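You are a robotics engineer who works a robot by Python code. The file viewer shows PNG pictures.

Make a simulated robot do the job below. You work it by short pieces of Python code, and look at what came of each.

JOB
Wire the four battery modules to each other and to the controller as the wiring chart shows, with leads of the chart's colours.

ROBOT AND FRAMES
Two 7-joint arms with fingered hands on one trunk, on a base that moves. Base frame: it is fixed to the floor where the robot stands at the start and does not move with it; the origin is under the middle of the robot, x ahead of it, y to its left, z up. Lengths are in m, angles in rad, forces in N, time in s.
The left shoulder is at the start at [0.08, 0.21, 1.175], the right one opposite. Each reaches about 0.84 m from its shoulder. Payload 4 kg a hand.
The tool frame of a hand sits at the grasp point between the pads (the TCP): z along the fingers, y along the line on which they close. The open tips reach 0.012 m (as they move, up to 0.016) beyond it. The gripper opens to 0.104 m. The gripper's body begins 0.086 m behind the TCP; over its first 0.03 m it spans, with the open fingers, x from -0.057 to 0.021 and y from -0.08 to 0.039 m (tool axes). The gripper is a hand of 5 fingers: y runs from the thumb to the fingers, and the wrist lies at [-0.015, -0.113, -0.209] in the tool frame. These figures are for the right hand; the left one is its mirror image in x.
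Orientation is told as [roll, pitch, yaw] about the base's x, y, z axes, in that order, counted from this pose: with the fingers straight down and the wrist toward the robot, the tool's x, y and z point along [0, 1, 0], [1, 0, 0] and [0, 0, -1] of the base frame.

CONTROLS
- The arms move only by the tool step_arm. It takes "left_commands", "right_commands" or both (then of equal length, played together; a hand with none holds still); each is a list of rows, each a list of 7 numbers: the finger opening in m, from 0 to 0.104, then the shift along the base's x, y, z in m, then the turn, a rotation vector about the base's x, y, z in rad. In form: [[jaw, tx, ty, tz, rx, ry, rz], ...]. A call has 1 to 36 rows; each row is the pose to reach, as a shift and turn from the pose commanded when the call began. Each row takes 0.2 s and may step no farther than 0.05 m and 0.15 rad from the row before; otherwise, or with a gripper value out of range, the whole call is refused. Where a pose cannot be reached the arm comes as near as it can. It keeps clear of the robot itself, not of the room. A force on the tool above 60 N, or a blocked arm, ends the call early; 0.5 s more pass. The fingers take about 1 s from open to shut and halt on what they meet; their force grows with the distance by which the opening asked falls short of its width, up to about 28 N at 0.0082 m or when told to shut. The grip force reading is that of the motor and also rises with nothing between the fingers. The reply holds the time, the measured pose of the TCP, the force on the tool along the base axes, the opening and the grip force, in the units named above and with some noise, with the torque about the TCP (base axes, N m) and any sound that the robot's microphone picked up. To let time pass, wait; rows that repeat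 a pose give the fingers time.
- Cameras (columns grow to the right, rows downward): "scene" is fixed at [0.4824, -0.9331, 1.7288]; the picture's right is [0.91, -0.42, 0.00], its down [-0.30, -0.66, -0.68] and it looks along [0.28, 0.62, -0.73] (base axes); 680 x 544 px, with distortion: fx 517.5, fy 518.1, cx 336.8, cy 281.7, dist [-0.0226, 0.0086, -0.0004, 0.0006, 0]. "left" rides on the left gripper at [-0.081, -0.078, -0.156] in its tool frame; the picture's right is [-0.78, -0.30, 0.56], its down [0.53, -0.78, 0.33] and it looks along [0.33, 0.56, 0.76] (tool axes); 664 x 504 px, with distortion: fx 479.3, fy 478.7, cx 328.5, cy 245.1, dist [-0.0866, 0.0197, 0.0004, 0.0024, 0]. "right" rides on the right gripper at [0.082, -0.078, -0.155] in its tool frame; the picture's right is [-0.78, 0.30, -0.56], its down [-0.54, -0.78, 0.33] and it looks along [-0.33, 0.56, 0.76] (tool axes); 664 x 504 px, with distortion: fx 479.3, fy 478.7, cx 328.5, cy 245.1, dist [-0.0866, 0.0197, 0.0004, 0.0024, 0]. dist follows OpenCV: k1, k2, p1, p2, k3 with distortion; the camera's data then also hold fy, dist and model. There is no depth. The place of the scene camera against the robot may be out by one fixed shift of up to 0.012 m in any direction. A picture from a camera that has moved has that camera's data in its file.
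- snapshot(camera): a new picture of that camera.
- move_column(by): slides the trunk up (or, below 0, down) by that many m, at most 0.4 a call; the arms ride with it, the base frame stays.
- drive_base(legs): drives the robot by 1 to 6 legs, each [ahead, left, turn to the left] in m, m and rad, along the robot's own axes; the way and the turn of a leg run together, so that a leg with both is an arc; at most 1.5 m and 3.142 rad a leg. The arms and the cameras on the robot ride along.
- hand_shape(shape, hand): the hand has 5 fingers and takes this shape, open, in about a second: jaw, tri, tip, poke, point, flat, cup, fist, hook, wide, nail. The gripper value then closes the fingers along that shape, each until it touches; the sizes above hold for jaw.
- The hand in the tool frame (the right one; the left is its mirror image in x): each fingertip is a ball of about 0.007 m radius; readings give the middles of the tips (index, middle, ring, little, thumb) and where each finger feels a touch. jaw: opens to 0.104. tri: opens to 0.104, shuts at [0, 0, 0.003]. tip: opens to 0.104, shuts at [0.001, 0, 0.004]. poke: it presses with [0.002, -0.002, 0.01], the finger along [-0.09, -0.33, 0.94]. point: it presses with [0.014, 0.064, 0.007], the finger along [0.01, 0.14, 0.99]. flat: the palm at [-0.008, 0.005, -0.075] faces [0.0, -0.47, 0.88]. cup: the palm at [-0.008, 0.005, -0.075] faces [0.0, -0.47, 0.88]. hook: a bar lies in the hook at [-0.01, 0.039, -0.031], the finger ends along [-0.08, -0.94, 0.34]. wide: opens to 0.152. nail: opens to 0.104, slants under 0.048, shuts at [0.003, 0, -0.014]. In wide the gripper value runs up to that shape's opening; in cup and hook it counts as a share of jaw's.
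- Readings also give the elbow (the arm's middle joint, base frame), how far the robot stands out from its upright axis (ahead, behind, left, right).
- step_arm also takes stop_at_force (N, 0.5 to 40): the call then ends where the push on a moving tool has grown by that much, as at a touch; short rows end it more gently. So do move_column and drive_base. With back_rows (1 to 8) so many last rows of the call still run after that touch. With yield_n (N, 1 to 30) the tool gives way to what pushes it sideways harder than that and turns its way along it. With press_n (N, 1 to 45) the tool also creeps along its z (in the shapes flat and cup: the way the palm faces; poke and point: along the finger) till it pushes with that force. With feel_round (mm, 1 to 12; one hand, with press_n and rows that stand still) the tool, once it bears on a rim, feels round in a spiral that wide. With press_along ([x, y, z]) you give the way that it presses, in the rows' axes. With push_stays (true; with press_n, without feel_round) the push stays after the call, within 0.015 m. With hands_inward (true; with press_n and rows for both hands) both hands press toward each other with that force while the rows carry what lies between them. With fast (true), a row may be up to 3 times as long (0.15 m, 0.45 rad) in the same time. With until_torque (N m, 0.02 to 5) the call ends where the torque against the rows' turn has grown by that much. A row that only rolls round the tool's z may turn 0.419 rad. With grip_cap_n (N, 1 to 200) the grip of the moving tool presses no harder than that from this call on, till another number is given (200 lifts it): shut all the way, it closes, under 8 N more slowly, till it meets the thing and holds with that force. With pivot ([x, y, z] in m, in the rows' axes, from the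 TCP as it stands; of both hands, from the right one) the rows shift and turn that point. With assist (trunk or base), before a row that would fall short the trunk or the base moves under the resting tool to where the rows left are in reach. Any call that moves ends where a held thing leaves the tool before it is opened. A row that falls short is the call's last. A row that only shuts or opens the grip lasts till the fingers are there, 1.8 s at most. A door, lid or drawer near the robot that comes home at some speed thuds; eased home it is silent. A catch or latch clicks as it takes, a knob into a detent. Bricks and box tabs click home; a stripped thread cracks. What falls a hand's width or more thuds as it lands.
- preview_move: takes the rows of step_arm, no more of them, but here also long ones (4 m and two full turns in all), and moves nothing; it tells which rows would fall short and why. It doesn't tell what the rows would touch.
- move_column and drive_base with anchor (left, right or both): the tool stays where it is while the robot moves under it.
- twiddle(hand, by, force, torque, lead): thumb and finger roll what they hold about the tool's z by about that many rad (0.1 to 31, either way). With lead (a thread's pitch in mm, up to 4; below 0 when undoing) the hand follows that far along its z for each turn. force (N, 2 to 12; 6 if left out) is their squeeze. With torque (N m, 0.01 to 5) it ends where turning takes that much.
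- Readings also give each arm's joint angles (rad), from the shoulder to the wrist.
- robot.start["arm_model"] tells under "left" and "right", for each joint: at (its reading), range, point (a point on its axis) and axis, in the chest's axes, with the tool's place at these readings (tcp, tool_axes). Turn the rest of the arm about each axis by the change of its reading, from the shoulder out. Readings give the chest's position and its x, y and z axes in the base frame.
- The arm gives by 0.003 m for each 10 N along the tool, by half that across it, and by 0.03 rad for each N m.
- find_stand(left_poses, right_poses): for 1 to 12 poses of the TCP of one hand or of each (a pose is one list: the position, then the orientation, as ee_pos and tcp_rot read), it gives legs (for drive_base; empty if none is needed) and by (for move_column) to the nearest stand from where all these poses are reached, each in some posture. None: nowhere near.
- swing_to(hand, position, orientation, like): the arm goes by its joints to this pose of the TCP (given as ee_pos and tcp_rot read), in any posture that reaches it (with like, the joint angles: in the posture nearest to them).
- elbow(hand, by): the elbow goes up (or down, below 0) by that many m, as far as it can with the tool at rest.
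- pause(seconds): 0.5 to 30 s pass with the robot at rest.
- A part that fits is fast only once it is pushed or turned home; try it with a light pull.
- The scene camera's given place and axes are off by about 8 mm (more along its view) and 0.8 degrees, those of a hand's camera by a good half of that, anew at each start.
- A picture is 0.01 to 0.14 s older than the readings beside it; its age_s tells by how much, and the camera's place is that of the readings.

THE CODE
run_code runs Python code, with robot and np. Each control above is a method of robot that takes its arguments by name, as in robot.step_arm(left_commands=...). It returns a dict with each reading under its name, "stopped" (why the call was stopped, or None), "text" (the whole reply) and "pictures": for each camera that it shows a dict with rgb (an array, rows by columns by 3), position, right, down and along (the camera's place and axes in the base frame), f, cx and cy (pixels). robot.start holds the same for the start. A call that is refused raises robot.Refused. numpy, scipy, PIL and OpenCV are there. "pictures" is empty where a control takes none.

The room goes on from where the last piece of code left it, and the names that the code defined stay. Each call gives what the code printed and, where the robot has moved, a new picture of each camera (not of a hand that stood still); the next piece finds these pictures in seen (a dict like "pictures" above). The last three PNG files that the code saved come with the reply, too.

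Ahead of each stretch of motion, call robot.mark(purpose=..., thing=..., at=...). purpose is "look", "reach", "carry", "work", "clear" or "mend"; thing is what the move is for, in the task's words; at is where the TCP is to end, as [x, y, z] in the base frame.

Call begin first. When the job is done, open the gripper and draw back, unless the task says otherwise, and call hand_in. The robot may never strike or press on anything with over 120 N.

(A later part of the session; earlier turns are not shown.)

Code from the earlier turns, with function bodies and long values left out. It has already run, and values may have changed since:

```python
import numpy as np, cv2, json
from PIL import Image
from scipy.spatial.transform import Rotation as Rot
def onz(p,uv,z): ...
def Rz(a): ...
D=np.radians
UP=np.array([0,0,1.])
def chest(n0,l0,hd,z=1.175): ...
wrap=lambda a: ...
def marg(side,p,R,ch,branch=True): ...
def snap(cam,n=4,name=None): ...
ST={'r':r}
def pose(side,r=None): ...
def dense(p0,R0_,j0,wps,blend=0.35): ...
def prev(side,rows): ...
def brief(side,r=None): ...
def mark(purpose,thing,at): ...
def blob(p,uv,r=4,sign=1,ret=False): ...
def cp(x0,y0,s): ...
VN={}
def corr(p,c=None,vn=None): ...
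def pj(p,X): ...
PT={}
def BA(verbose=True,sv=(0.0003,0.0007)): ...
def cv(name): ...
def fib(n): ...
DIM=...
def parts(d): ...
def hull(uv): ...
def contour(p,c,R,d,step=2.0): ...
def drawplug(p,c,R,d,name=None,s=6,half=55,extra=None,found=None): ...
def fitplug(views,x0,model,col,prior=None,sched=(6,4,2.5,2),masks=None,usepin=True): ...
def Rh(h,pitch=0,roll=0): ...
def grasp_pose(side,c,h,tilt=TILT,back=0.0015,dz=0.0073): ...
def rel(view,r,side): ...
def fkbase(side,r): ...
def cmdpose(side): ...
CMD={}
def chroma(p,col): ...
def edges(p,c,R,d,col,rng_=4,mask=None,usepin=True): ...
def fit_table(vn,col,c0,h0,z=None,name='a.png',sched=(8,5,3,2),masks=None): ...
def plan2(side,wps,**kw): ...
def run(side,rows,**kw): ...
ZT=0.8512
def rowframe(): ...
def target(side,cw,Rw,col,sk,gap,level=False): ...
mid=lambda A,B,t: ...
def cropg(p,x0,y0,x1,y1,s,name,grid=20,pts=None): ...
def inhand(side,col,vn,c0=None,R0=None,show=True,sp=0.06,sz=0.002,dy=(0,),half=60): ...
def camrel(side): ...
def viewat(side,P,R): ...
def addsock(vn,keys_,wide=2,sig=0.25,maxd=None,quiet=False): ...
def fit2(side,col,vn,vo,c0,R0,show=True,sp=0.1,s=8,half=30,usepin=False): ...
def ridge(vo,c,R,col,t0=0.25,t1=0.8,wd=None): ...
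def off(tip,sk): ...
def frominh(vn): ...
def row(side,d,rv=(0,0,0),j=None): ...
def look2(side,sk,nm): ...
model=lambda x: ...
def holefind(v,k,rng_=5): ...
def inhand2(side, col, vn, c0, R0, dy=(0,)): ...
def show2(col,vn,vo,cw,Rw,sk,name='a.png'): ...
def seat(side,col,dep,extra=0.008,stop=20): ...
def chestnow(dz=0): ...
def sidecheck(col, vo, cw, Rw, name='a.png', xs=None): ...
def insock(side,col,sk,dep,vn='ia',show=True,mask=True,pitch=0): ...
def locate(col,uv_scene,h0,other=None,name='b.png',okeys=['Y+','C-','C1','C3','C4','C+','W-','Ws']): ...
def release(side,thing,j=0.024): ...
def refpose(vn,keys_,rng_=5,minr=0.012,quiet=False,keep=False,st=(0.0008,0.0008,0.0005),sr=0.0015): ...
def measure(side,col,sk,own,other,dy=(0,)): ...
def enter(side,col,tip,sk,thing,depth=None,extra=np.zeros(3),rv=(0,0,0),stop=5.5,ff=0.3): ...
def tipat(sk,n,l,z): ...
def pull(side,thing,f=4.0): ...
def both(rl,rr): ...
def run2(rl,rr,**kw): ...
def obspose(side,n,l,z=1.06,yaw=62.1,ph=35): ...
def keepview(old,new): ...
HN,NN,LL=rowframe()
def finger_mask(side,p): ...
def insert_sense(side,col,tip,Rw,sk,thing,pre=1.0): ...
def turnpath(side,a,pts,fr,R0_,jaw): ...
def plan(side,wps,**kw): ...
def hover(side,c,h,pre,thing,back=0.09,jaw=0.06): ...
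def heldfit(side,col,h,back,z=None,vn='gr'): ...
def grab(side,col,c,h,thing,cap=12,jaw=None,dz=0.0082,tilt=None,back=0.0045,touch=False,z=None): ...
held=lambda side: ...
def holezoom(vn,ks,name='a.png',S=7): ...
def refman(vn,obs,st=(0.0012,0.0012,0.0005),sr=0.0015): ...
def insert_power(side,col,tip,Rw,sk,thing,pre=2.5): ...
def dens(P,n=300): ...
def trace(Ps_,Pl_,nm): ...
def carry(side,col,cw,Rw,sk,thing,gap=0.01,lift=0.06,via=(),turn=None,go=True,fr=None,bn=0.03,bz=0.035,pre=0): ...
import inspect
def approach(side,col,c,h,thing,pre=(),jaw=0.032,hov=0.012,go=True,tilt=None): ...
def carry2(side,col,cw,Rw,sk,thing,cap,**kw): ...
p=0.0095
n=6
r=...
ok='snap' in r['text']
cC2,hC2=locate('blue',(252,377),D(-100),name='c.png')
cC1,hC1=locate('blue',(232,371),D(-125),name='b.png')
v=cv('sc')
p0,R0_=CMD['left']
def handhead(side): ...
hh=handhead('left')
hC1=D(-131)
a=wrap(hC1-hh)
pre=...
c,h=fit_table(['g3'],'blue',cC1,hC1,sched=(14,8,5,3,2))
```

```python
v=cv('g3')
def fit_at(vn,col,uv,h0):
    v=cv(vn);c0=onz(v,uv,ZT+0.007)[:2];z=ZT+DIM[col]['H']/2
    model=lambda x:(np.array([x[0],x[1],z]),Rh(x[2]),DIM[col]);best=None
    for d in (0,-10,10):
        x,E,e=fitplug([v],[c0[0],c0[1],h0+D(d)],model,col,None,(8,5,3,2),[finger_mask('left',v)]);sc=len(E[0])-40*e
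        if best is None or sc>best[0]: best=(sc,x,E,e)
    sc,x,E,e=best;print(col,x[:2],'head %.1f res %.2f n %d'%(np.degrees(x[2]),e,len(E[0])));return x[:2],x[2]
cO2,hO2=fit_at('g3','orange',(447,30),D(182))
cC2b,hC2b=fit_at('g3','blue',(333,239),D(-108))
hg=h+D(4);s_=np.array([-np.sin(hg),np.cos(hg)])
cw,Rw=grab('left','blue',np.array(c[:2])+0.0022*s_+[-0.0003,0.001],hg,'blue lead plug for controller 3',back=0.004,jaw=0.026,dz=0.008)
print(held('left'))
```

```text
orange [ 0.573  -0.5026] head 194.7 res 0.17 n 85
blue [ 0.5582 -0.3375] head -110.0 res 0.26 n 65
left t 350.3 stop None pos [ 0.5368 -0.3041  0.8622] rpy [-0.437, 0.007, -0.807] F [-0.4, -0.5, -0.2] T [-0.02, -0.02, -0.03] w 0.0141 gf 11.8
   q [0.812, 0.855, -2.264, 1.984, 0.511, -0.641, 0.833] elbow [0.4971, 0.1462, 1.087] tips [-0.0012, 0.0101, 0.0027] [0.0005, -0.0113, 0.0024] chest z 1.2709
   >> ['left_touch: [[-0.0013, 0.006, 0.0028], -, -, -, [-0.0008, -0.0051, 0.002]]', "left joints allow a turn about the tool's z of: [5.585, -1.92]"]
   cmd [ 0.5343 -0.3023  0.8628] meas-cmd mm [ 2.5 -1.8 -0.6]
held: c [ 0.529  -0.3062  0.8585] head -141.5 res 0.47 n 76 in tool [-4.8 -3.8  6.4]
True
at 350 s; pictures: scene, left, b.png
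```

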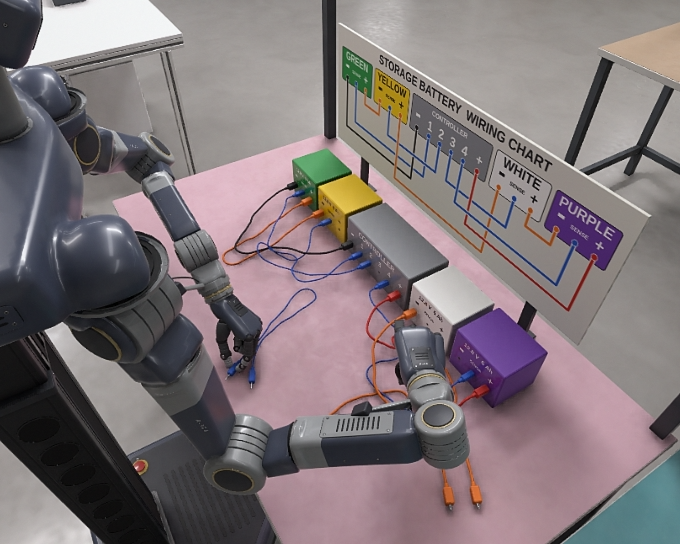

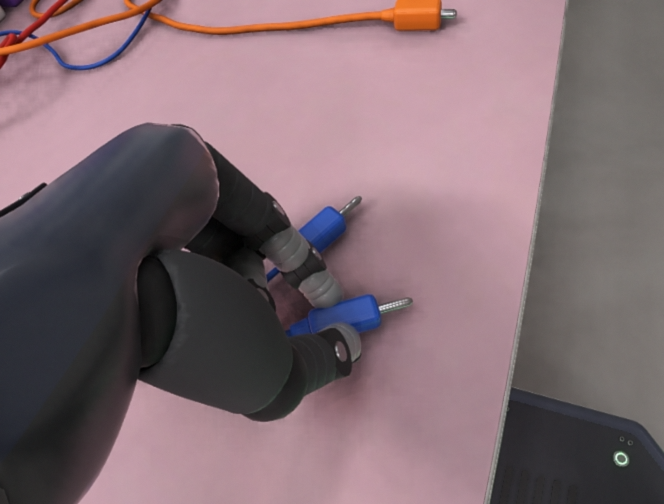

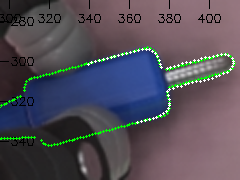

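```python
ok=carry('left','blue',cw,Rw,'C3','blue lead plug to controller 3',lift=0.07,via=[(0.65,-0.27,0.955),(0.77,-0.23,0.96)],gap=0.011,turn=D(148),bn=0.015,bz=0.06,pre=2)
if ok: cw,Rw,tip=measure('left','blue','C3',['Y+','C3','Ws'],['Y+','C3','Ws'],dy=(0,-8,8));print(np.degrees(handhead('left')))
```

```text
27 every row is in reach
left t 356.4 stop None pos [ 0.862  -0.2217  0.8942] rpy [-0.443, 0.002, 1.817] F [-0.7, -0.3, -0.1] T [0.04, -0.04, 0.03] w 0.0141 gf 12.3
   q [-0.651, 0.885, -0.244, 0.675, -0.524, -1.838, 2.573] elbow [0.5573, -0.1601, 1.0663] tips [-0.0012, 0.0101, 0.0027] [0.0005, -0.0113, 0.0024] chest z 1.2716
   >> ['left_touch: [[-0.001, 0.0057, 0.0028], -, -, -, [-0.0008, -0.0057, 0.0018]]', "left joints allow a turn about the tool's z of: [5.76, -0.524]"]
   cmd [ 0.8607 -0.2202  0.8953] meas-cmd mm [ 1.3 -1.5 -1.1]
m1 Y+:- C3:(2.1,-0.8)62 Ws:- | corr [-0.7 -0.1 -0.1 -0.1  0.4  0.2]
tip - socket (n,l,z) mm [-11.1  -3.1   0.1]
own view: head 10.5 res 0.22 n 80
tip - socket (n,l,z) mm [-10.5  -2.    0.1]
side mm -21:-1.4(w7) -18:-1.2(w8) -15:-0.6(w11) -12:-0.6(w14) -9:-0.8(w14) 9:+1.6(w5) 11:-15.0(w1) 13:-4.6(w10) 15:-3.4(w8)
14.203809990259506
at 356 s; pictures: scene, left, a.png
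```

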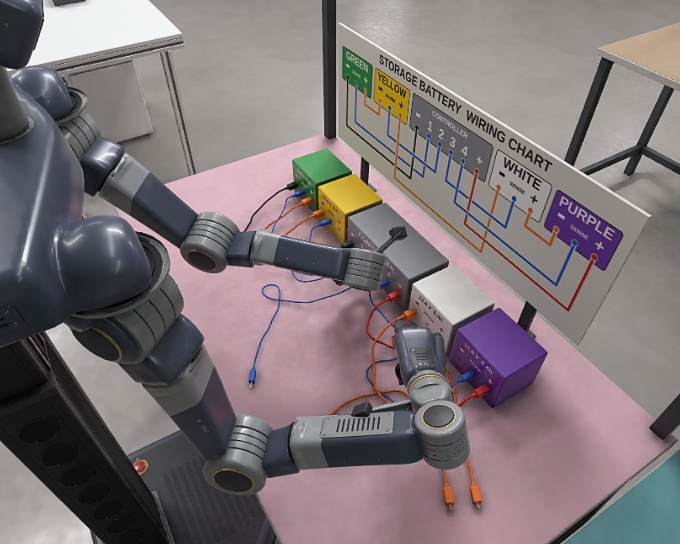

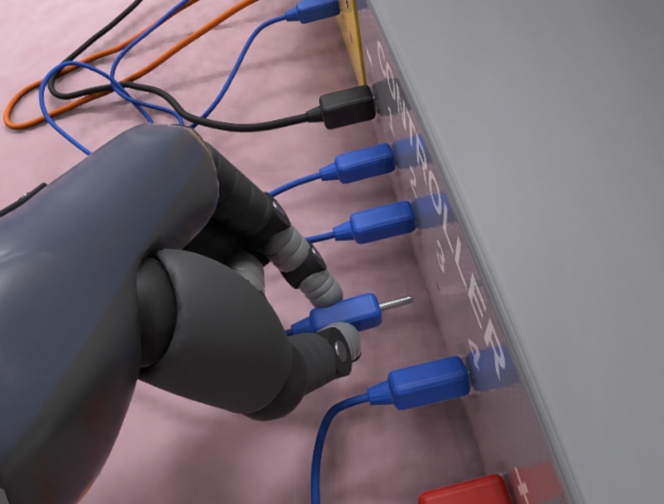

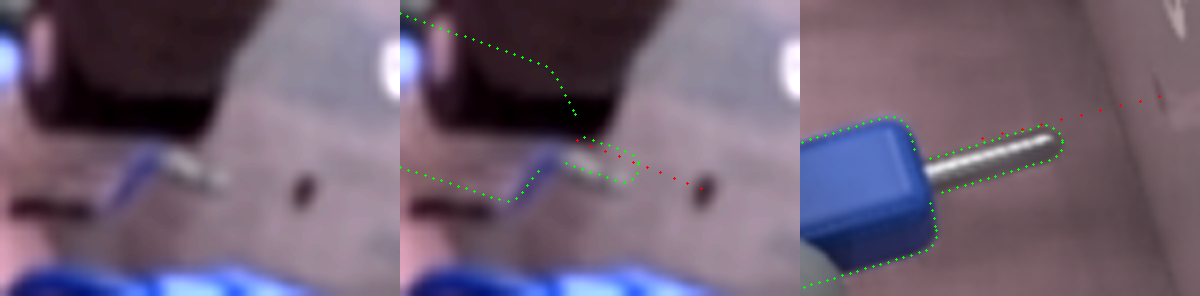

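```python
tip=tipat('C3',-10.3,-1.5,-1.0)
ok=insert_sense('left','blue',tip,Rw,'C3','blue lead plug into controller 3',pre=2.5);print(ok)
```

```text
left t 358.9 stop None pos [ 0.8801 -0.2172  0.8949] rpy [-0.439, -0.001, 1.817] F [-2.8, -0.2, -0.2] T [0.0, -0.05, 0.01] w 0.0142 gf 12.0
   q [-0.639, 0.946, -0.239, 0.571, -0.518, -1.785, 2.573] elbow [0.5707, -0.1646, 1.0792] tips [-0.0012, 0.0101, 0.0027] [0.0005, -0.0113, 0.0024] chest z 1.2716
   >> ['left_touch: [[-0.0012, 0.0056, 0.0028], -, -, -, [-0.0003, -0.0058, 0.0014]]', "left joints allow a turn about the tool's z of: [5.411, -0.524]"]
   cmd [ 0.8792 -0.2171  0.8963] meas-cmd mm [ 0.9 -0.1 -1.4]
== depth mm 8.2
in socket: depth 6.9 yaw 4.5 lateral -0.7 res 0.25 n 36
left t 361.4 stop None pos [ 0.8886 -0.2168  0.8971] rpy [-0.433, -0.003, 1.824] F [-16.5, 0.9, 4.1] T [0.0, 0.04, 0.07] w 0.0115 gf 26.0
   q [-0.641, 1.016, -0.232, 0.438, -0.51, -1.735, 2.587] elbow [0.5805, -0.1728, 1.0961] tips [-0.0005, 0.0109, 0.0034] [0.0013, -0.0079, 0.0009] chest z 1.2711
   >> ['left_touch: [[-0.0008, 0.008, 0.0028], -, -, -, [0.0015, -0.0037, 0.0006]]', "left joints allow a turn about the tool's z of: [4.887, -0.349]", 'heard: snap']
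   cmd [ 0.8957 -0.2166  0.8963] meas-cmd mm [-7.1 -0.2  0.8]
left t 362.4 stop None pos [ 0.8861 -0.2182  0.8959] rpy [-0.444, 0.0, 1.818] F [3.7, 3.1, 0.8] T [0.02, -0.03, -0.04] w 0.0111 gf 25.7
   q [-0.641, 0.965, -0.237, 0.534, -0.52, -1.766, 2.58] elbow [0.5731, -0.1641, 1.0844] tips [-0.002, 0.0115, 0.0036] [-0.0014, -0.0092, 0.0015] chest z 1.2711
   >> ['left_touch: [[-0.0016, 0.0067, 0.0035], -, -, -, [-0.0012, -0.0055, 0.0023]]', "left joints allow a turn about the tool's z of: [5.411, -0.524]"]
   cmd [ 0.8819 -0.2178  0.8963] meas-cmd mm [ 4.2 -0.4 -0.4]
== pull N 4.0
in socket: depth 14.3 yaw 2.0 lateral -1.3 res 0.18 n 28
True
at 362 s; pictures: scene, left, a.png
```

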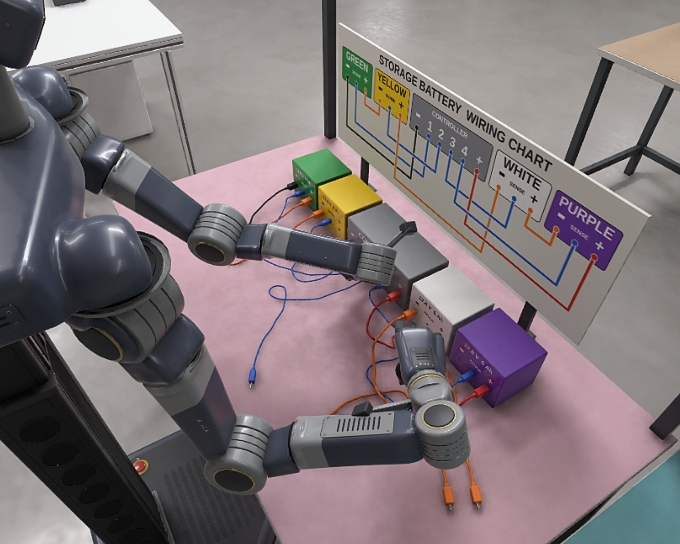

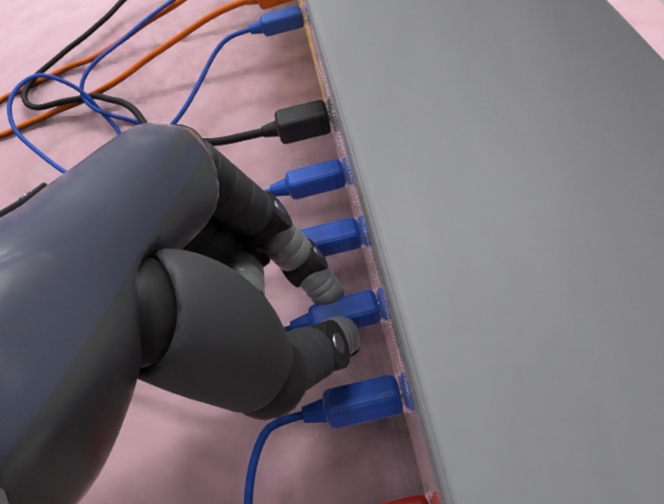

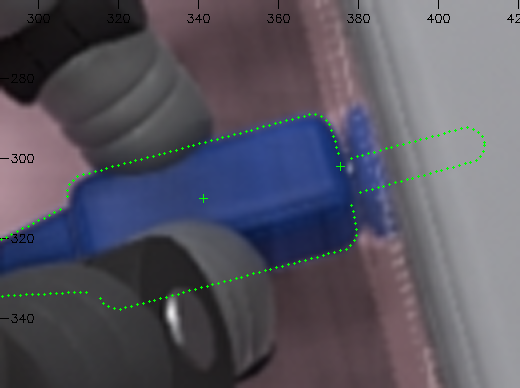

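```python
release('left','blue lead plug in controller 3',0.020)
p0,R0_=CMD['left'];hh=handhead('left')
hg=hO2+D(4);a=wrap(hg-hh);a=a-2*np.pi if a>0 else a
print(np.degrees(a),marg('left',*grasp_pose('left',cO2,hg),chestnow()))
pre=[(p0-0.05*R0_[:,2]-0.02*NN,Rz(0.04*a)@R0_,0.028)]+turnpath('left',a,[(0.73,-0.27,0.97),(0.64,-0.37,0.96)],[0.42,0.80],R0_,0.038)
rows=approach('left','orange',cO2,hg,'orange lead plug for yellow plus',pre=pre,jaw=0.036,hov=0.013,go=False)
snap('right',6,'rr');Image.fromarray(cv('rr')['rgb']).resize((1328,1008),Image.LANCZOS).save('a.png');print(cv('rr')['position'])
```

```text
left t 363.5 stop None pos [ 0.879  -0.2221  0.9174] rpy [-0.442, 0.0, 1.816] F [0.5, -0.5, -0.4] T [-0.01, -0.01, 0.01] w 0.0216 gf 0.1
   q [-0.639, 0.951, -0.241, 0.632, -0.527, -1.84, 2.538] elbow [0.5711, -0.1663, 1.0803] tips [-0.0014, 0.0164, 0.0046] [-0.0004, -0.0152, 0.0022] chest z 1.2712
   >> ["left joints allow a turn about the tool's z of: [5.585, -0.524]"]
   cmd [ 0.8779 -0.22    0.9174] meas-cmd mm [ 1.1 -2.1 -0. ]
-175.54254448728952 (np.float64(1.1837595512475865), array([-0.277 ,  0.7885, -1.3315,  1.2187,  1.1715, -0.8142,  0.0503]), array([ 0.5769, -0.0669,  1.0567]))
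30 every row is in reach
every row is in reach
left fingertips at the last pose, as now bent (base frame): [[0.58, -0.518, 0.871], [0.606, -0.49, 0.922], [0.623, -0.482, 0.922], [0.634, -0.476, 0.921], [0.571, -0.487, 0.872]]
[ 0.6723 -0.6019  1.0757]
at 363 s; pictures: scene, left, a.png
```

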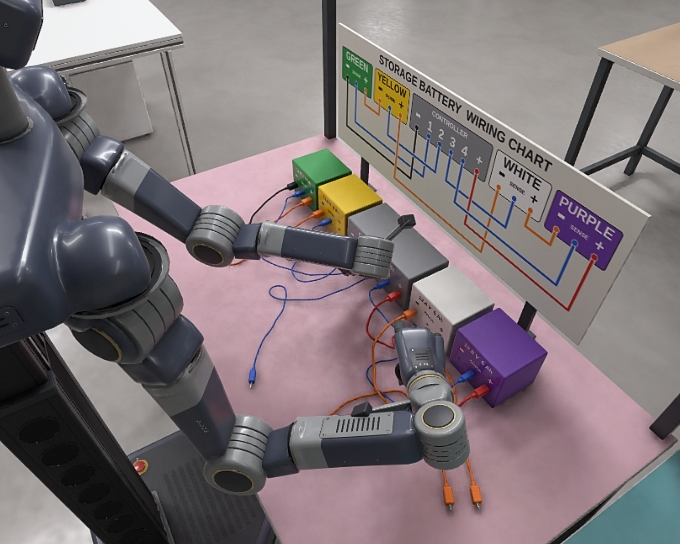

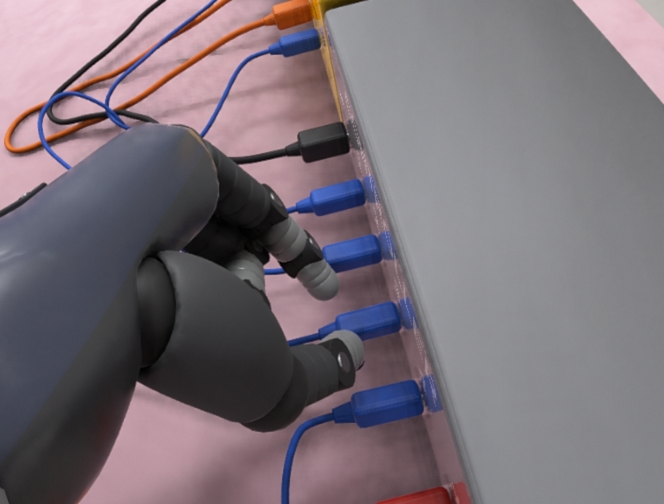

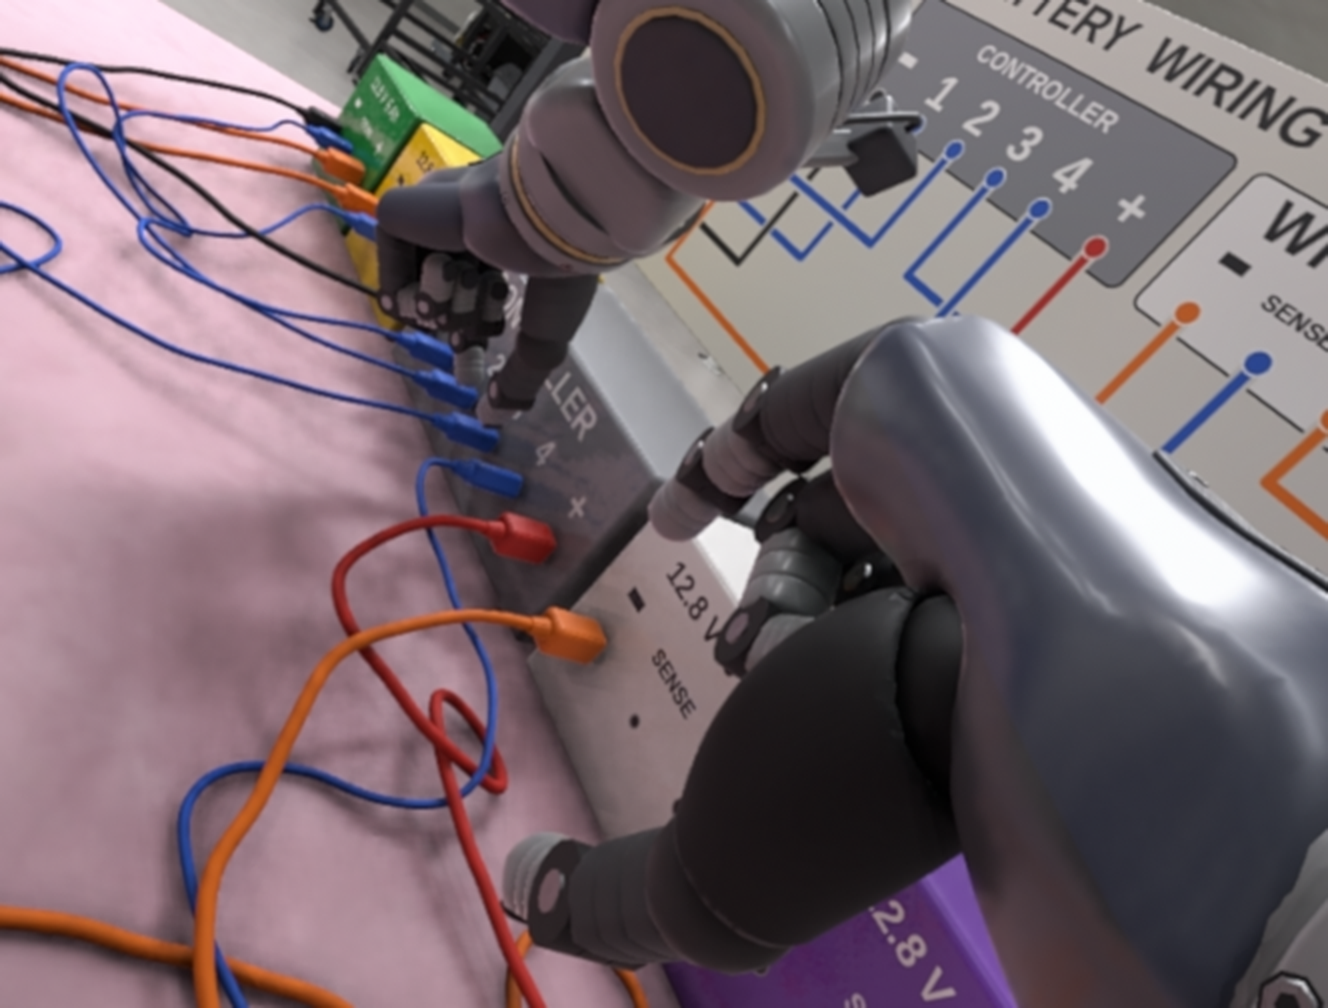

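```python
def segd(a,b,c,d):
    t=np.linspace(0,1,25)[:,None];A=a+(b-a)*t;B=c+(d-c)*t
    return np.min(np.linalg.norm(A[:,None]-B[None],axis=2))
def handcaps(side,P,R):
    m=np.array([1,1,1]) if side=='right' else np.array([-1,1,1]);W=lambda q:P+R@(np.array(q)*m)
    return [(W([0,0.02,0]),W([0,0.03,-0.06]),0.02),(W([0,-0.02,0]),W([0,-0.04,-0.08]),0.02),(W([-0.017,0.01,-0.065]),W([-0.017,-0.05,-0.13]),0.045),(W([-0.017,-0.05,-0.13]),W([-0.015,-0.113,-0.209]),0.055),(W([0.082,-0.078,-0.155]),W([0.082,-0.078,-0.155]),0.03)]
def armgap(side,rows):
    o='right' if side=='left' else 'left';Po,Ro=pose(o);el=np.array(ST['r'][o+'_elbow']);ch=np.array(ST['r']['chest_position']) if 'chest_position' in ST['r'] else None
    oc=handcaps(o,Po,Ro);oc+=[(el,oc[3][1],0.05),(el,el,0.062)]
    p0,R0_=CMD[side];out=[]
    for r_ in rows:
        P=p0+np.array(r_[1:4]);R=Rot.from_rotvec(r_[4:]).as_matrix()@R0_
        out.append(min(segd(a,b,c,d)-r1-r2 for a,b,r1 in handcaps(side,P,R) for c,d,r2 in oc))
    return np.round(np.array(out)*1000)
print(armgap('left',rows))
```

```text
[ 76.  93. 111. 129. 144. 144. 146. 151. 158. 166. 167. 167. 165. 158. 151. 144. 139. 135. 131. 125. 116. 106.  97.  90.  74.  48.  40.  46.  49.
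  49.]
at 363 s; pictures: none, as the robot has not moved
```

```python
rows=approach('left','orange',cO2,hg,'orange lead plug for yellow plus',pre=pre,jaw=0.036,hov=0.013)
snap('left',6,'g3');VN.pop('g3',None);c,h=fit_table(['g3'],'orange',cO2,hO2,sched=(14,8,5,3,2))
```

```text
30 every row is in reach
left t 370.0 stop None pos [ 0.5765 -0.5037  0.8753] rpy [-0.444, 0.005, -1.245] F [0.2, 0.2, 0.9] T [-0.02, 0.01, 0.03] w 0.0333 gf 0.0
   q [-0.552, 0.536, -0.656, 1.251, 0.836, -1.112, -0.122] elbow [0.5002, -0.0987, 1.0046] tips [0.0001, 0.0257, 0.0051] [-0.0002, -0.026, 0.0028] chest z 1.2709
   >> ["left joints allow a turn about the tool's z of: [1.222, -1.92]"]
   cmd [ 0.576  -0.5016  0.8751] meas-cmd mm [ 0.5 -2.1  0.2]
plug [ 0.5733 -0.5033] head 194.7 res 0.28 n 119
at 370 s; pictures: scene, left, a.png
```

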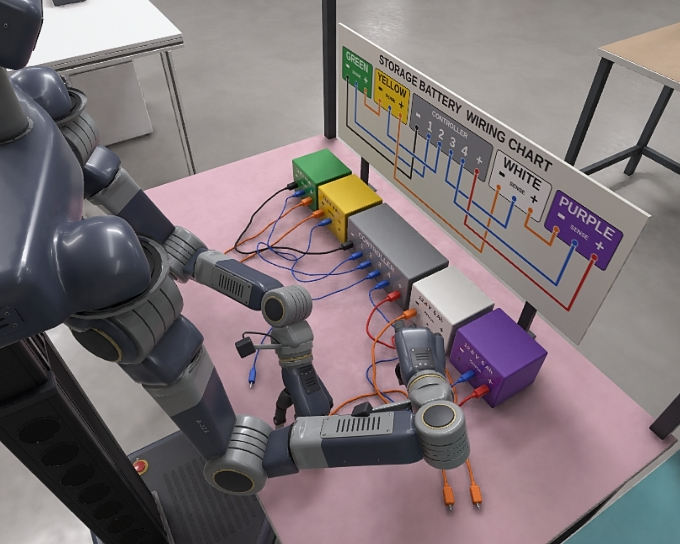

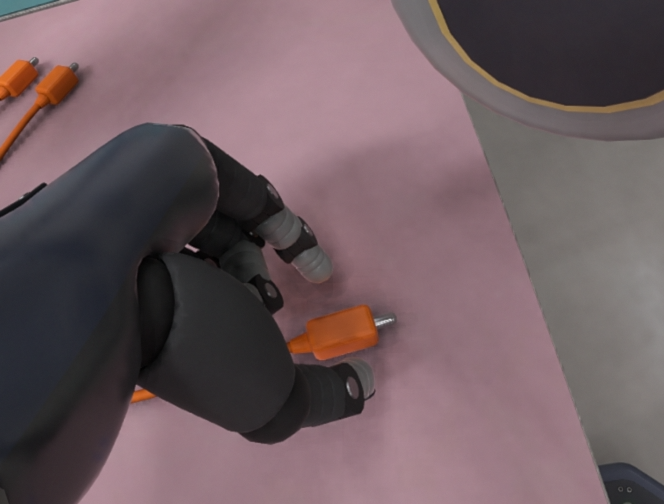

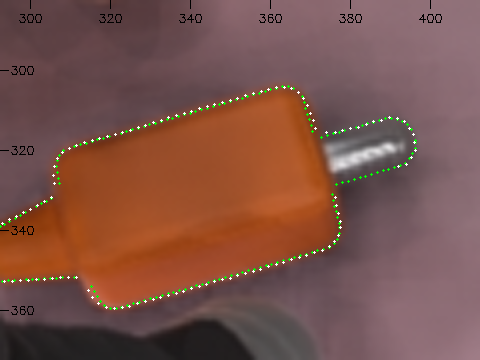

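```python
cO3a,hO3a=fit_at('g3','orange',(57,85),D(-112))
cO3b,hO3b=fit_at('g3','orange',(16,78),D(-112))
cw,Rw=grab('left','orange',np.array(c[:2]),h+D(4),'orange lead plug for yellow plus',back=0.005,dz=0.008)
print(held('left'))
```

```text
Traceback (most recent call last):
  File "code132", line 1, in <module>
    cO3a,hO3a=fit_at('g3','orange',(57,85),D(-112))
              ~~~~~~^^^^^^^^^^^^^^^^^^^^^^^^^^^^^^^
  File "code126", line 6, in fit_at
    x,E,e=fitplug([v],[c0[0],c0[1],h0+D(d)],model,col,None,(8,5,3,2),[finger_mask('left',v)]);sc=len(E[0])-40*e
          ~~~~~~~^^^^^^^^^^^^^^^^^^^^^^^^^^^^^^^^^^^^^^^^^^^^^^^^^^^^^^^^^^^^^^^^^^^^^^^^^^^^
  File "code14", line 80, in fitplug
    s=least_squares(res,x,x_scale=0.001,loss='cauchy',f_scale=1.5,max_nfev=25);x=s.x
  File "code14", line 79, in res
    return np.concatenate(out)
           ~~~~~~~~~~~~~~^^^^^
ValueError: need at least one array to concatenate
at 370 s; pictures: none, as the robot has not moved
```

```python
v=cv('g3')
for uv,uv2 in (((57,85),(76,66)),((16,78),(35,61))):
    a_,b_=onz(v,uv,ZT+0.007),onz(v,uv2,ZT+0.007);print(a_,np.degrees(np.arctan2(*(b_-a_)[[1,0]])))
cw,Rw=grab('left','orange',np.array(c[:2]),h+D(4),'orange lead plug for yellow plus',back=0.005,dz=0.008)
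print(held('left'))
```

```text
[ 0.785  -0.7008  0.8582] -114.5936684348377
[ 0.8294 -0.7187  0.8582] -117.92475499343331
left t 372.1 stop None pos [ 0.5808 -0.5025  0.8616] rpy [-0.441, 0.004, -1.246] F [0.1, 0.3, 0.8] T [0.0, -0.03, -0.01] w 0.0164 gf 8.6
   q [-0.553, 0.534, -0.653, 1.211, 0.848, -1.084, -0.159] elbow [0.5005, -0.1005, 1.0027] tips [-0.0011, 0.0118, 0.0026] [-0.0009, -0.0136, 0.0021] chest z 1.2709
   >> ['left_touch: [[-0.0007, 0.0077, 0.0036], -, -, -, [-0.0007, -0.0082, 0.0018]]', "left joints allow a turn about the tool's z of: [1.222, -1.92]"]
   cmd [ 0.5796 -0.5012  0.8628] meas-cmd mm [ 1.2 -1.3 -1.2]
held: c [ 0.5744 -0.5037  0.8585] head 195.1 res 0.24 n 66 in tool [-4.5 -0.9  5.5]
True
at 372 s; pictures: scene, left, b.png
```

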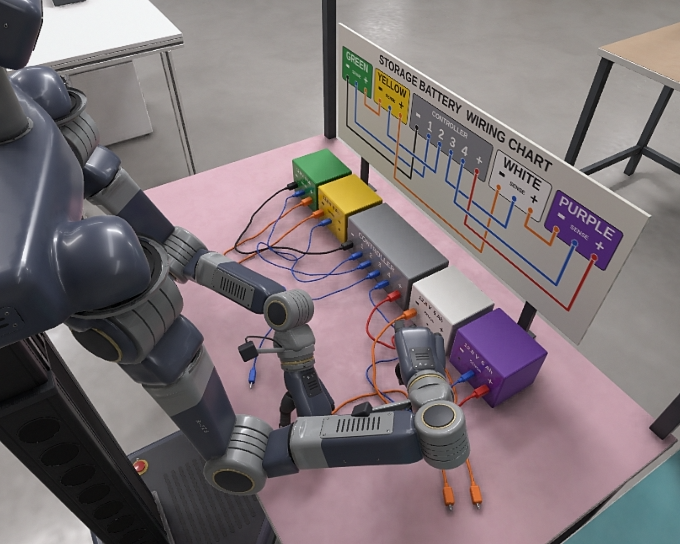

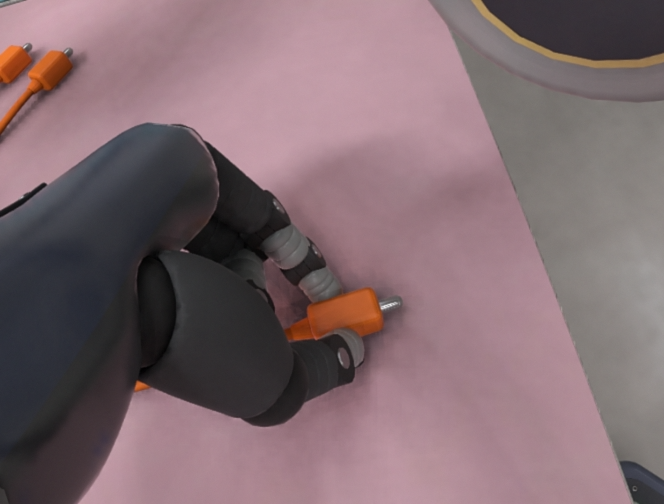

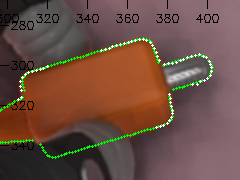

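```python
def carry_rows(side,col,cw,Rw,sk,gap=0.01,lift=0.06,via=(),turn=None,fr=None,bn=0.03,bz=0.035,pre=0,liftv=np.zeros(3)):
    pt,Rt=target(side,cw,Rw,col,sk,gap);p0,R0_=CMD[side]
    if pre:
        dR=Rz(D(pre)*(1 if side=='left' else -1));tp=PT[sk]-gap*NN;pt=tp+dR@(pt-tp);Rt=dR@Rt
    a=wrap(HN-np.arctan2(Rw[1,0],Rw[0,0]))
    if turn is not None: a=a+2*np.pi*np.round((turn-a)/(2*np.pi))
    A=p0+lift*UP+liftv;B=pt-bn*NN+bz*UP
    pts=[A]+[np.array(v_,float) for v_ in via]+[B]
    L=np.r_[0,np.cumsum([np.linalg.norm(q-p) for p,q in zip(pts,pts[1:])])];fr=fr or 0.03+0.97*L/L[-1]
    wps=[(p,Rz(a*f)@R0_,0) for p,f in zip(pts,fr)]+[(pt,Rt,0)]
    rows=plan2(side,wps,v=0.032,w=0.125)
    if len(rows)>34: rows=plan2(side,wps,v=0.04,w=0.142)
    rows+=[rows[-1]]*max(0,min(2,36-len(rows)))
    print(len(rows),prev(side,rows[:36]).split('\n')[0]);return rows,pt
def rebase(rows,k):
    b=rows[k-1];Rb=Rot.from_rotvec(b[4:])
    return [[r_[0],*map(float,np.array(r_[1:4])-b[1:4]),*map(float,(Rot.from_rotvec(r_[4:])*Rb.inv()).as_rotvec())] for r_ in rows[k:]]
rows,ptY=carry_rows('left','orange',cw,Rw,'Y+',gap=0.011,lift=0.045,liftv=np.array([0.008,0.025,0]),via=[(0.65,-0.36,0.955),(0.75,-0.19,0.975)],turn=D(172),bn=0.015,bz=0.065,pre=3)
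g=armgap('left',rows);print(g)
P_=np.array([CMD['left'][0]+r_[1:4] for r_ in rows]);k=int(np.argmax(P_[:,1]>-0.21))+1;print(k,P_[k-1])
if g.min()>25:
    mark('carry','orange lead plug to yellow plus',ptY);r=run('left',rows[:k],grip_cap_n=15);rest=rebase(rows,k)
    snap('right',3,'rr');Image.fromarray(cv('rr')['rgb']).save('a.png')
```

```text
30 every row is in reach
[ 59.  65.  84.  99. 103. 108. 116. 126. 135. 143. 153. 164. 177. 192. 204. 214. 221. 225. 231. 240. 250. 259. 253. 249. 246. 235. 227. 223. 223.
 223.]
17 [ 0.7419 -0.2037  0.9716]
left t 376.0 stop None pos [ 0.7419 -0.2053  0.9721] rpy [-0.438, 0.001, 0.722] F [-1.0, -0.1, -0.1] T [0.01, 0.04, 0.02] w 0.0142 gf 14.6
   q [-0.309, 0.18, -0.44, 1.998, -0.476, -1.613, 1.37] elbow [0.4061, -0.0494, 0.9705] tips [-0.0011, 0.0112, 0.0031] [0.0006, -0.0132, 0.0023] chest z 1.2707
   >> ['left_touch: [[-0.001, 0.0071, 0.0026], -, -, -, [0.0002, -0.0081, 0.0025]]', "left joints allow a turn about the tool's z of: [5.061, -0.524]"]
   cmd [ 0.7419 -0.2037  0.9716] meas-cmd mm [ 0.  -1.6  0.5]
at 376 s; pictures: scene, left, a.png
```

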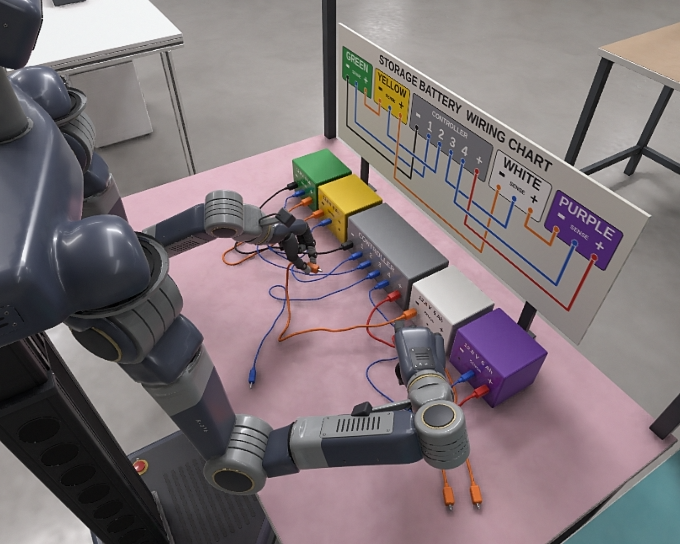

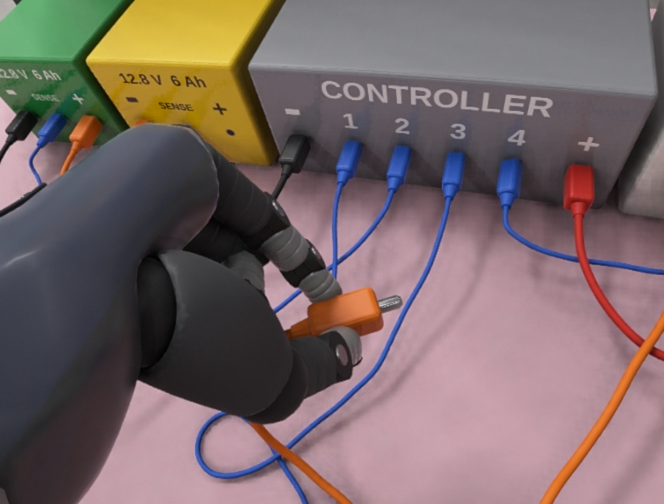

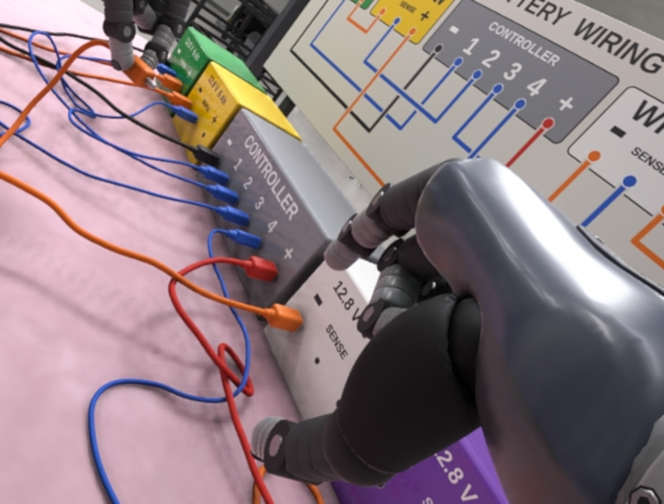

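```python
r=run('left',rest,grip_cap_n=13)
cw,Rw,tip=measure('left','orange','Y+',['Y+'],['Y+','Ws'],dy=(0,-8,8));print(np.degrees(handhead('left')))
```

```text
left t 378.9 stop None pos [ 0.8458 -0.0498  0.8943] rpy [-0.436, 0.003, 1.803] F [-0.3, 0.9, 0.1] T [0.0, 0.01, 0.01] w 0.0134 gf 13.0
   q [-0.274, 0.536, -0.236, 1.239, -0.654, -1.785, 2.18] elbow [0.5001, -0.0698, 1.0024] tips [-0.0011, 0.0112, 0.0031] [-0.0006, -0.0131, 0.0023] chest z 1.2705
   >> ['left_touch: [[-0.0007, 0.0069, 0.0022], -, -, -, [-0.0015, -0.0078, 0.0025]]', "left joints allow a turn about the tool's z of: [5.934, -1.571]"]
   cmd [ 0.8456 -0.0491  0.8952] meas-cmd mm [ 0.2 -0.7 -0.9]
m1 Y+:(-1.3,-1.5)91 | corr [ 0.4 -0.5 -0.1 -0.4 -0.2 -0.1]
tip - socket (n,l,z) mm [-8.7 -3.4  0.2]
own view: head 11.4 res 0.37 n 61
tip - socket (n,l,z) mm [-7.7 -2.5  0.2]
side mm -21:+0.9(w8) -18:+1.3(w11) -15:+1.8(w17) -12:+1.1(w19) -9:+0.4(w20) 9:-10.7(w7) 11:-8.4(w11) 13:+6.0(w6) 15:+8.1(w12)
13.405454835537855
at 379 s; pictures: scene, left, a.png
```

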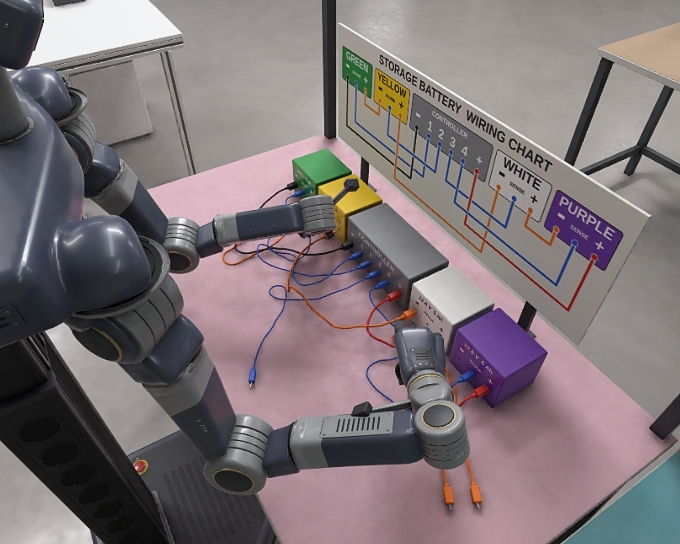

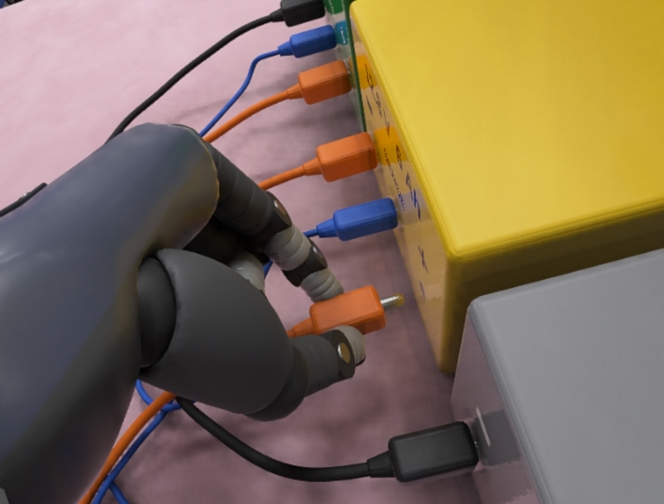

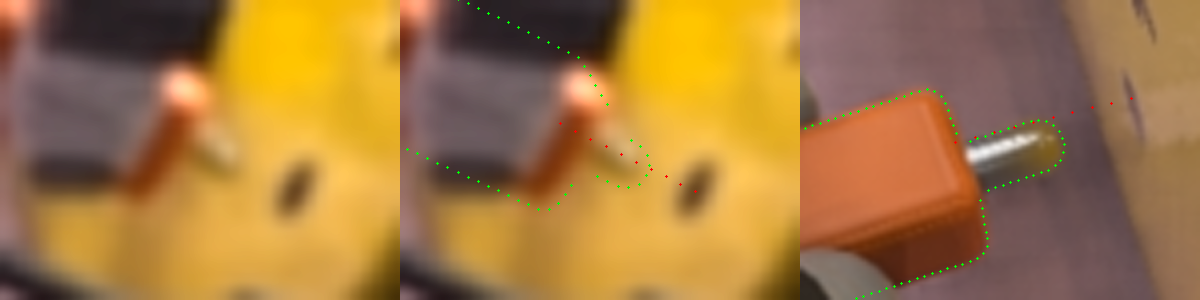

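```python
tip=tipat('Y+',-7.9,-2.3,1.4)
ok=insert_power('left','orange',tip,Rw,'Y+','orange lead plug into yellow plus',pre=3.6);print(ok)
```

```text
left t 380.8 stop None pos [ 0.8586 -0.0458  0.8931] rpy [-0.434, 0.0, 1.803] F [-4.7, -0.2, 1.3] T [0.0, -0.01, 0.03] w 0.0133 gf 13.1
   q [-0.271, 0.574, -0.227, 1.176, -0.648, -1.759, 2.183] elbow [0.513, -0.0702, 1.0071] tips [-0.0011, 0.0112, 0.0031] [0.0, -0.0123, 0.0028] chest z 1.2711
   >> ['left_touch: [[-0.0006, 0.0073, 0.0034], -, -, -, [-0.0013, -0.0081, 0.0027]]', "left joints allow a turn about the tool's z of: [5.585, -1.222]"]
   cmd [ 0.8588 -0.0457  0.8938] meas-cmd mm [-0.2 -0.1 -0.7]
== depth mm 5.3
in socket: depth 4.4 yaw 6.2 lateral -1.0 res 0.24 n 48
left t 381.9 stop None pos [ 0.8603 -0.0456  0.8929] rpy [-0.431, -0.001, 1.805] F [-9.3, -0.7, 1.7] T [0.02, 0.03, 0.0] w 0.0121 gf 19.6
   q [-0.267, 0.585, -0.225, 1.161, -0.644, -1.752, 2.182] elbow [0.5146, -0.0698, 1.0081] tips [-0.0011, 0.0112, 0.0031] [0.0011, -0.0114, 0.0019] chest z 1.2711
   >> ['left_touch: [[-0.0005, 0.0084, 0.003], -, -, -, [-0.0001, -0.0066, 0.0015]]', "left joints allow a turn about the tool's z of: [5.585, -1.222]"]
   cmd [ 0.8639 -0.0444  0.8938] meas-cmd mm [-3.6 -1.2 -0.9]
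in socket: depth 5.4 yaw 4.1 lateral 0.1 res 0.41 n 45
left t 383.7 stop None pos [ 0.8672 -0.0452  0.8954] rpy [-0.428, -0.002, 1.807] F [-16.1, -0.5, 4.5] T [-0.02, 0.06, 0.1] w 0.0111 gf 25.4
   q [-0.269, 0.614, -0.22, 1.115, -0.641, -1.744, 2.183] elbow [0.5211, -0.0719, 1.0137] tips [-0.0013, 0.0123, 0.003] [0.0021, -0.011, 0.0018] chest z 1.2703
   >> ['left_touch: [[-0.0001, 0.0089, 0.0032], -, -, -, [0.0023, -0.0071, 0.0021]]', "left joints allow a turn about the tool's z of: [5.585, -1.222]", 'heard: snap']
   cmd [ 0.8734 -0.044   0.8938] meas-cmd mm [-6.2 -1.2  1.6]
left t 384.9 stop None pos [ 0.8644 -0.0455  0.8936] rpy [-0.444, 0.001, 1.799] F [7.2, 1.4, 0.2] T [0.01, -0.06, 0.0] w 0.0112 gf 26.1
   q [-0.269, 0.579, -0.223, 1.173, -0.653, -1.747, 2.185] elbow [0.5132, -0.0719, 1.0104] tips [-0.0013, 0.0123, 0.003] [0.0007, -0.0105, 0.0018] chest z 1.2709
   >> ['left_touch: [[-0.0009, 0.0076, 0.0022], -, -, -, [-0.0006, -0.0075, 0.0017]]', "left joints allow a turn about the tool's z of: [5.585, -1.222]"]
   cmd [ 0.8598 -0.0459  0.8938] meas-cmd mm [ 4.6  0.4 -0.2]
== pull N 7.3
in socket: depth 9.0 yaw 3.5 lateral 0.2 res 0.39 n 44
True
at 385 s; pictures: scene, left, a.png
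```

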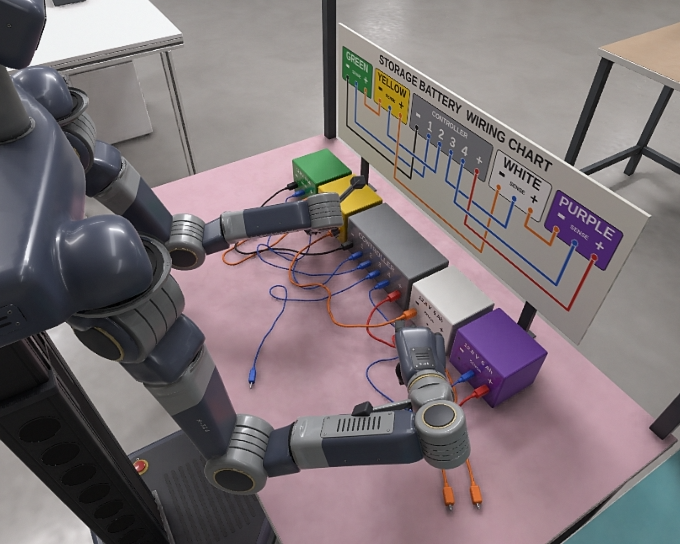

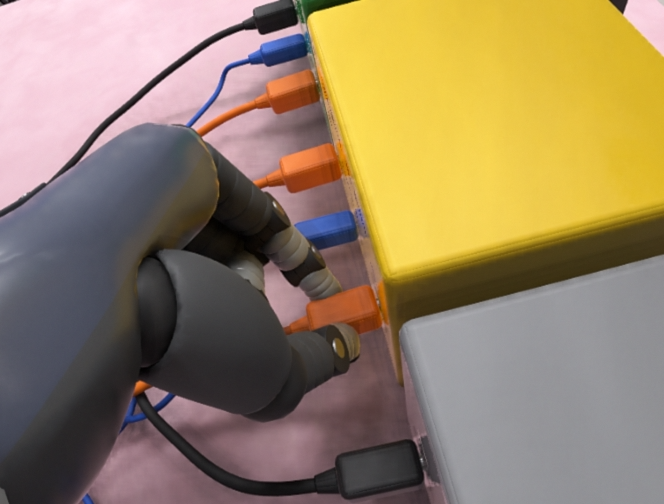

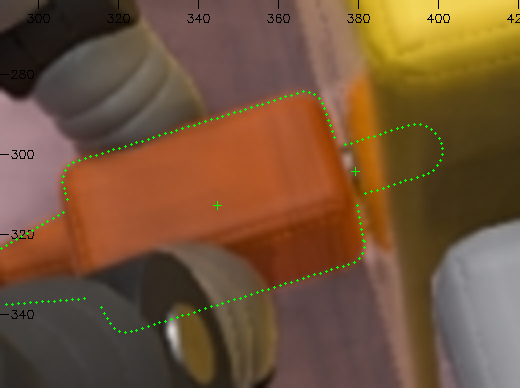

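```python
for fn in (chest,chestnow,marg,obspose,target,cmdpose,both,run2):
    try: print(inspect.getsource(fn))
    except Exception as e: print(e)
cC2,hC2=locate('blue',(252,377),D(-108),name=None)
cO3a,hO3a=locate('orange',(448,497),D(-112),name='b.png')
cO3b,hO3b=locate('orange',(476,496),D(-114),name='c.png')
print(ST['r']['text'][-420:])
```

```text
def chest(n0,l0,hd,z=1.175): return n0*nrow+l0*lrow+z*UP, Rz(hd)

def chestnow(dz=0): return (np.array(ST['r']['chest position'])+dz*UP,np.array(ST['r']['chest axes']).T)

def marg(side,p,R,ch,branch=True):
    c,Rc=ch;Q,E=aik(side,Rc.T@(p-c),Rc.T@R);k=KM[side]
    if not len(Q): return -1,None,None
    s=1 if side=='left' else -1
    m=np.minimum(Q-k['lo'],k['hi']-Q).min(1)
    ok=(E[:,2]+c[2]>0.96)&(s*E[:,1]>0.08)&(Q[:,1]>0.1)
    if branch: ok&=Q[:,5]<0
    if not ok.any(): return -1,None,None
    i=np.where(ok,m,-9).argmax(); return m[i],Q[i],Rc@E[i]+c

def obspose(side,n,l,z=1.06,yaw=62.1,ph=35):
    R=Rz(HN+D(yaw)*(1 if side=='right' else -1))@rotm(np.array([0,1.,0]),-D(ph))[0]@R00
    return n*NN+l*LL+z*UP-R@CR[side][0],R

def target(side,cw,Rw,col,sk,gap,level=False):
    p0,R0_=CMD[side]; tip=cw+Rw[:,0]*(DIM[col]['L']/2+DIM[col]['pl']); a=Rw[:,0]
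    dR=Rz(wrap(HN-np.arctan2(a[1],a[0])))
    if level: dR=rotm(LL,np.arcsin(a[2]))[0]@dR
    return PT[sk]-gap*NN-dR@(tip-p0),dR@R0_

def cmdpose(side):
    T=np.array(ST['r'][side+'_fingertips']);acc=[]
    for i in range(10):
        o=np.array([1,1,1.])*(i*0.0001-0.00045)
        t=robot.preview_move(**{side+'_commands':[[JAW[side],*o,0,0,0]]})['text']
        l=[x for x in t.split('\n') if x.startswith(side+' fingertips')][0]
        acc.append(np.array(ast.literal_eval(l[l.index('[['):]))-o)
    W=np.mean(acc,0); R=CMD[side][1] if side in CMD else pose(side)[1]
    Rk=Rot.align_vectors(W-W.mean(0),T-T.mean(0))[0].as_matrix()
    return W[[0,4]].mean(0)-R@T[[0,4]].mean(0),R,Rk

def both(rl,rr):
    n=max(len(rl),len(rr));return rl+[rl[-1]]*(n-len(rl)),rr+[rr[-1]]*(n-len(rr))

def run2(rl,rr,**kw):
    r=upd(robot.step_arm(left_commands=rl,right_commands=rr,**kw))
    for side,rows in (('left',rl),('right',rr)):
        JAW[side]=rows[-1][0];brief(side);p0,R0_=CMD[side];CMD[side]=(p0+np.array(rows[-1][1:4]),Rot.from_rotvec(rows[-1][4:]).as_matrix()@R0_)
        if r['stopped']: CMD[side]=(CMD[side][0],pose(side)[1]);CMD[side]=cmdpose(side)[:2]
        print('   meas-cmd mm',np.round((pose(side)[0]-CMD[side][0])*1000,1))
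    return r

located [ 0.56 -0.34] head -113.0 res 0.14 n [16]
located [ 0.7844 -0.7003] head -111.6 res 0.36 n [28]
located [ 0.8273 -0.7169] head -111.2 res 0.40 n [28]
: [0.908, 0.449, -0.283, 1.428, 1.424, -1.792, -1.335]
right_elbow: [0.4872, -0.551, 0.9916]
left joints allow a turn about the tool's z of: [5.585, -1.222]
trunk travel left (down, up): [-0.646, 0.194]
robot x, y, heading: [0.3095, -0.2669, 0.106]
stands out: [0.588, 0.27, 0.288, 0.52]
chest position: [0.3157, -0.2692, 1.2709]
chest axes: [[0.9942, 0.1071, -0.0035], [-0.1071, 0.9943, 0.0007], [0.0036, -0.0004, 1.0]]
at 385 s; pictures: b.png, c.png
```

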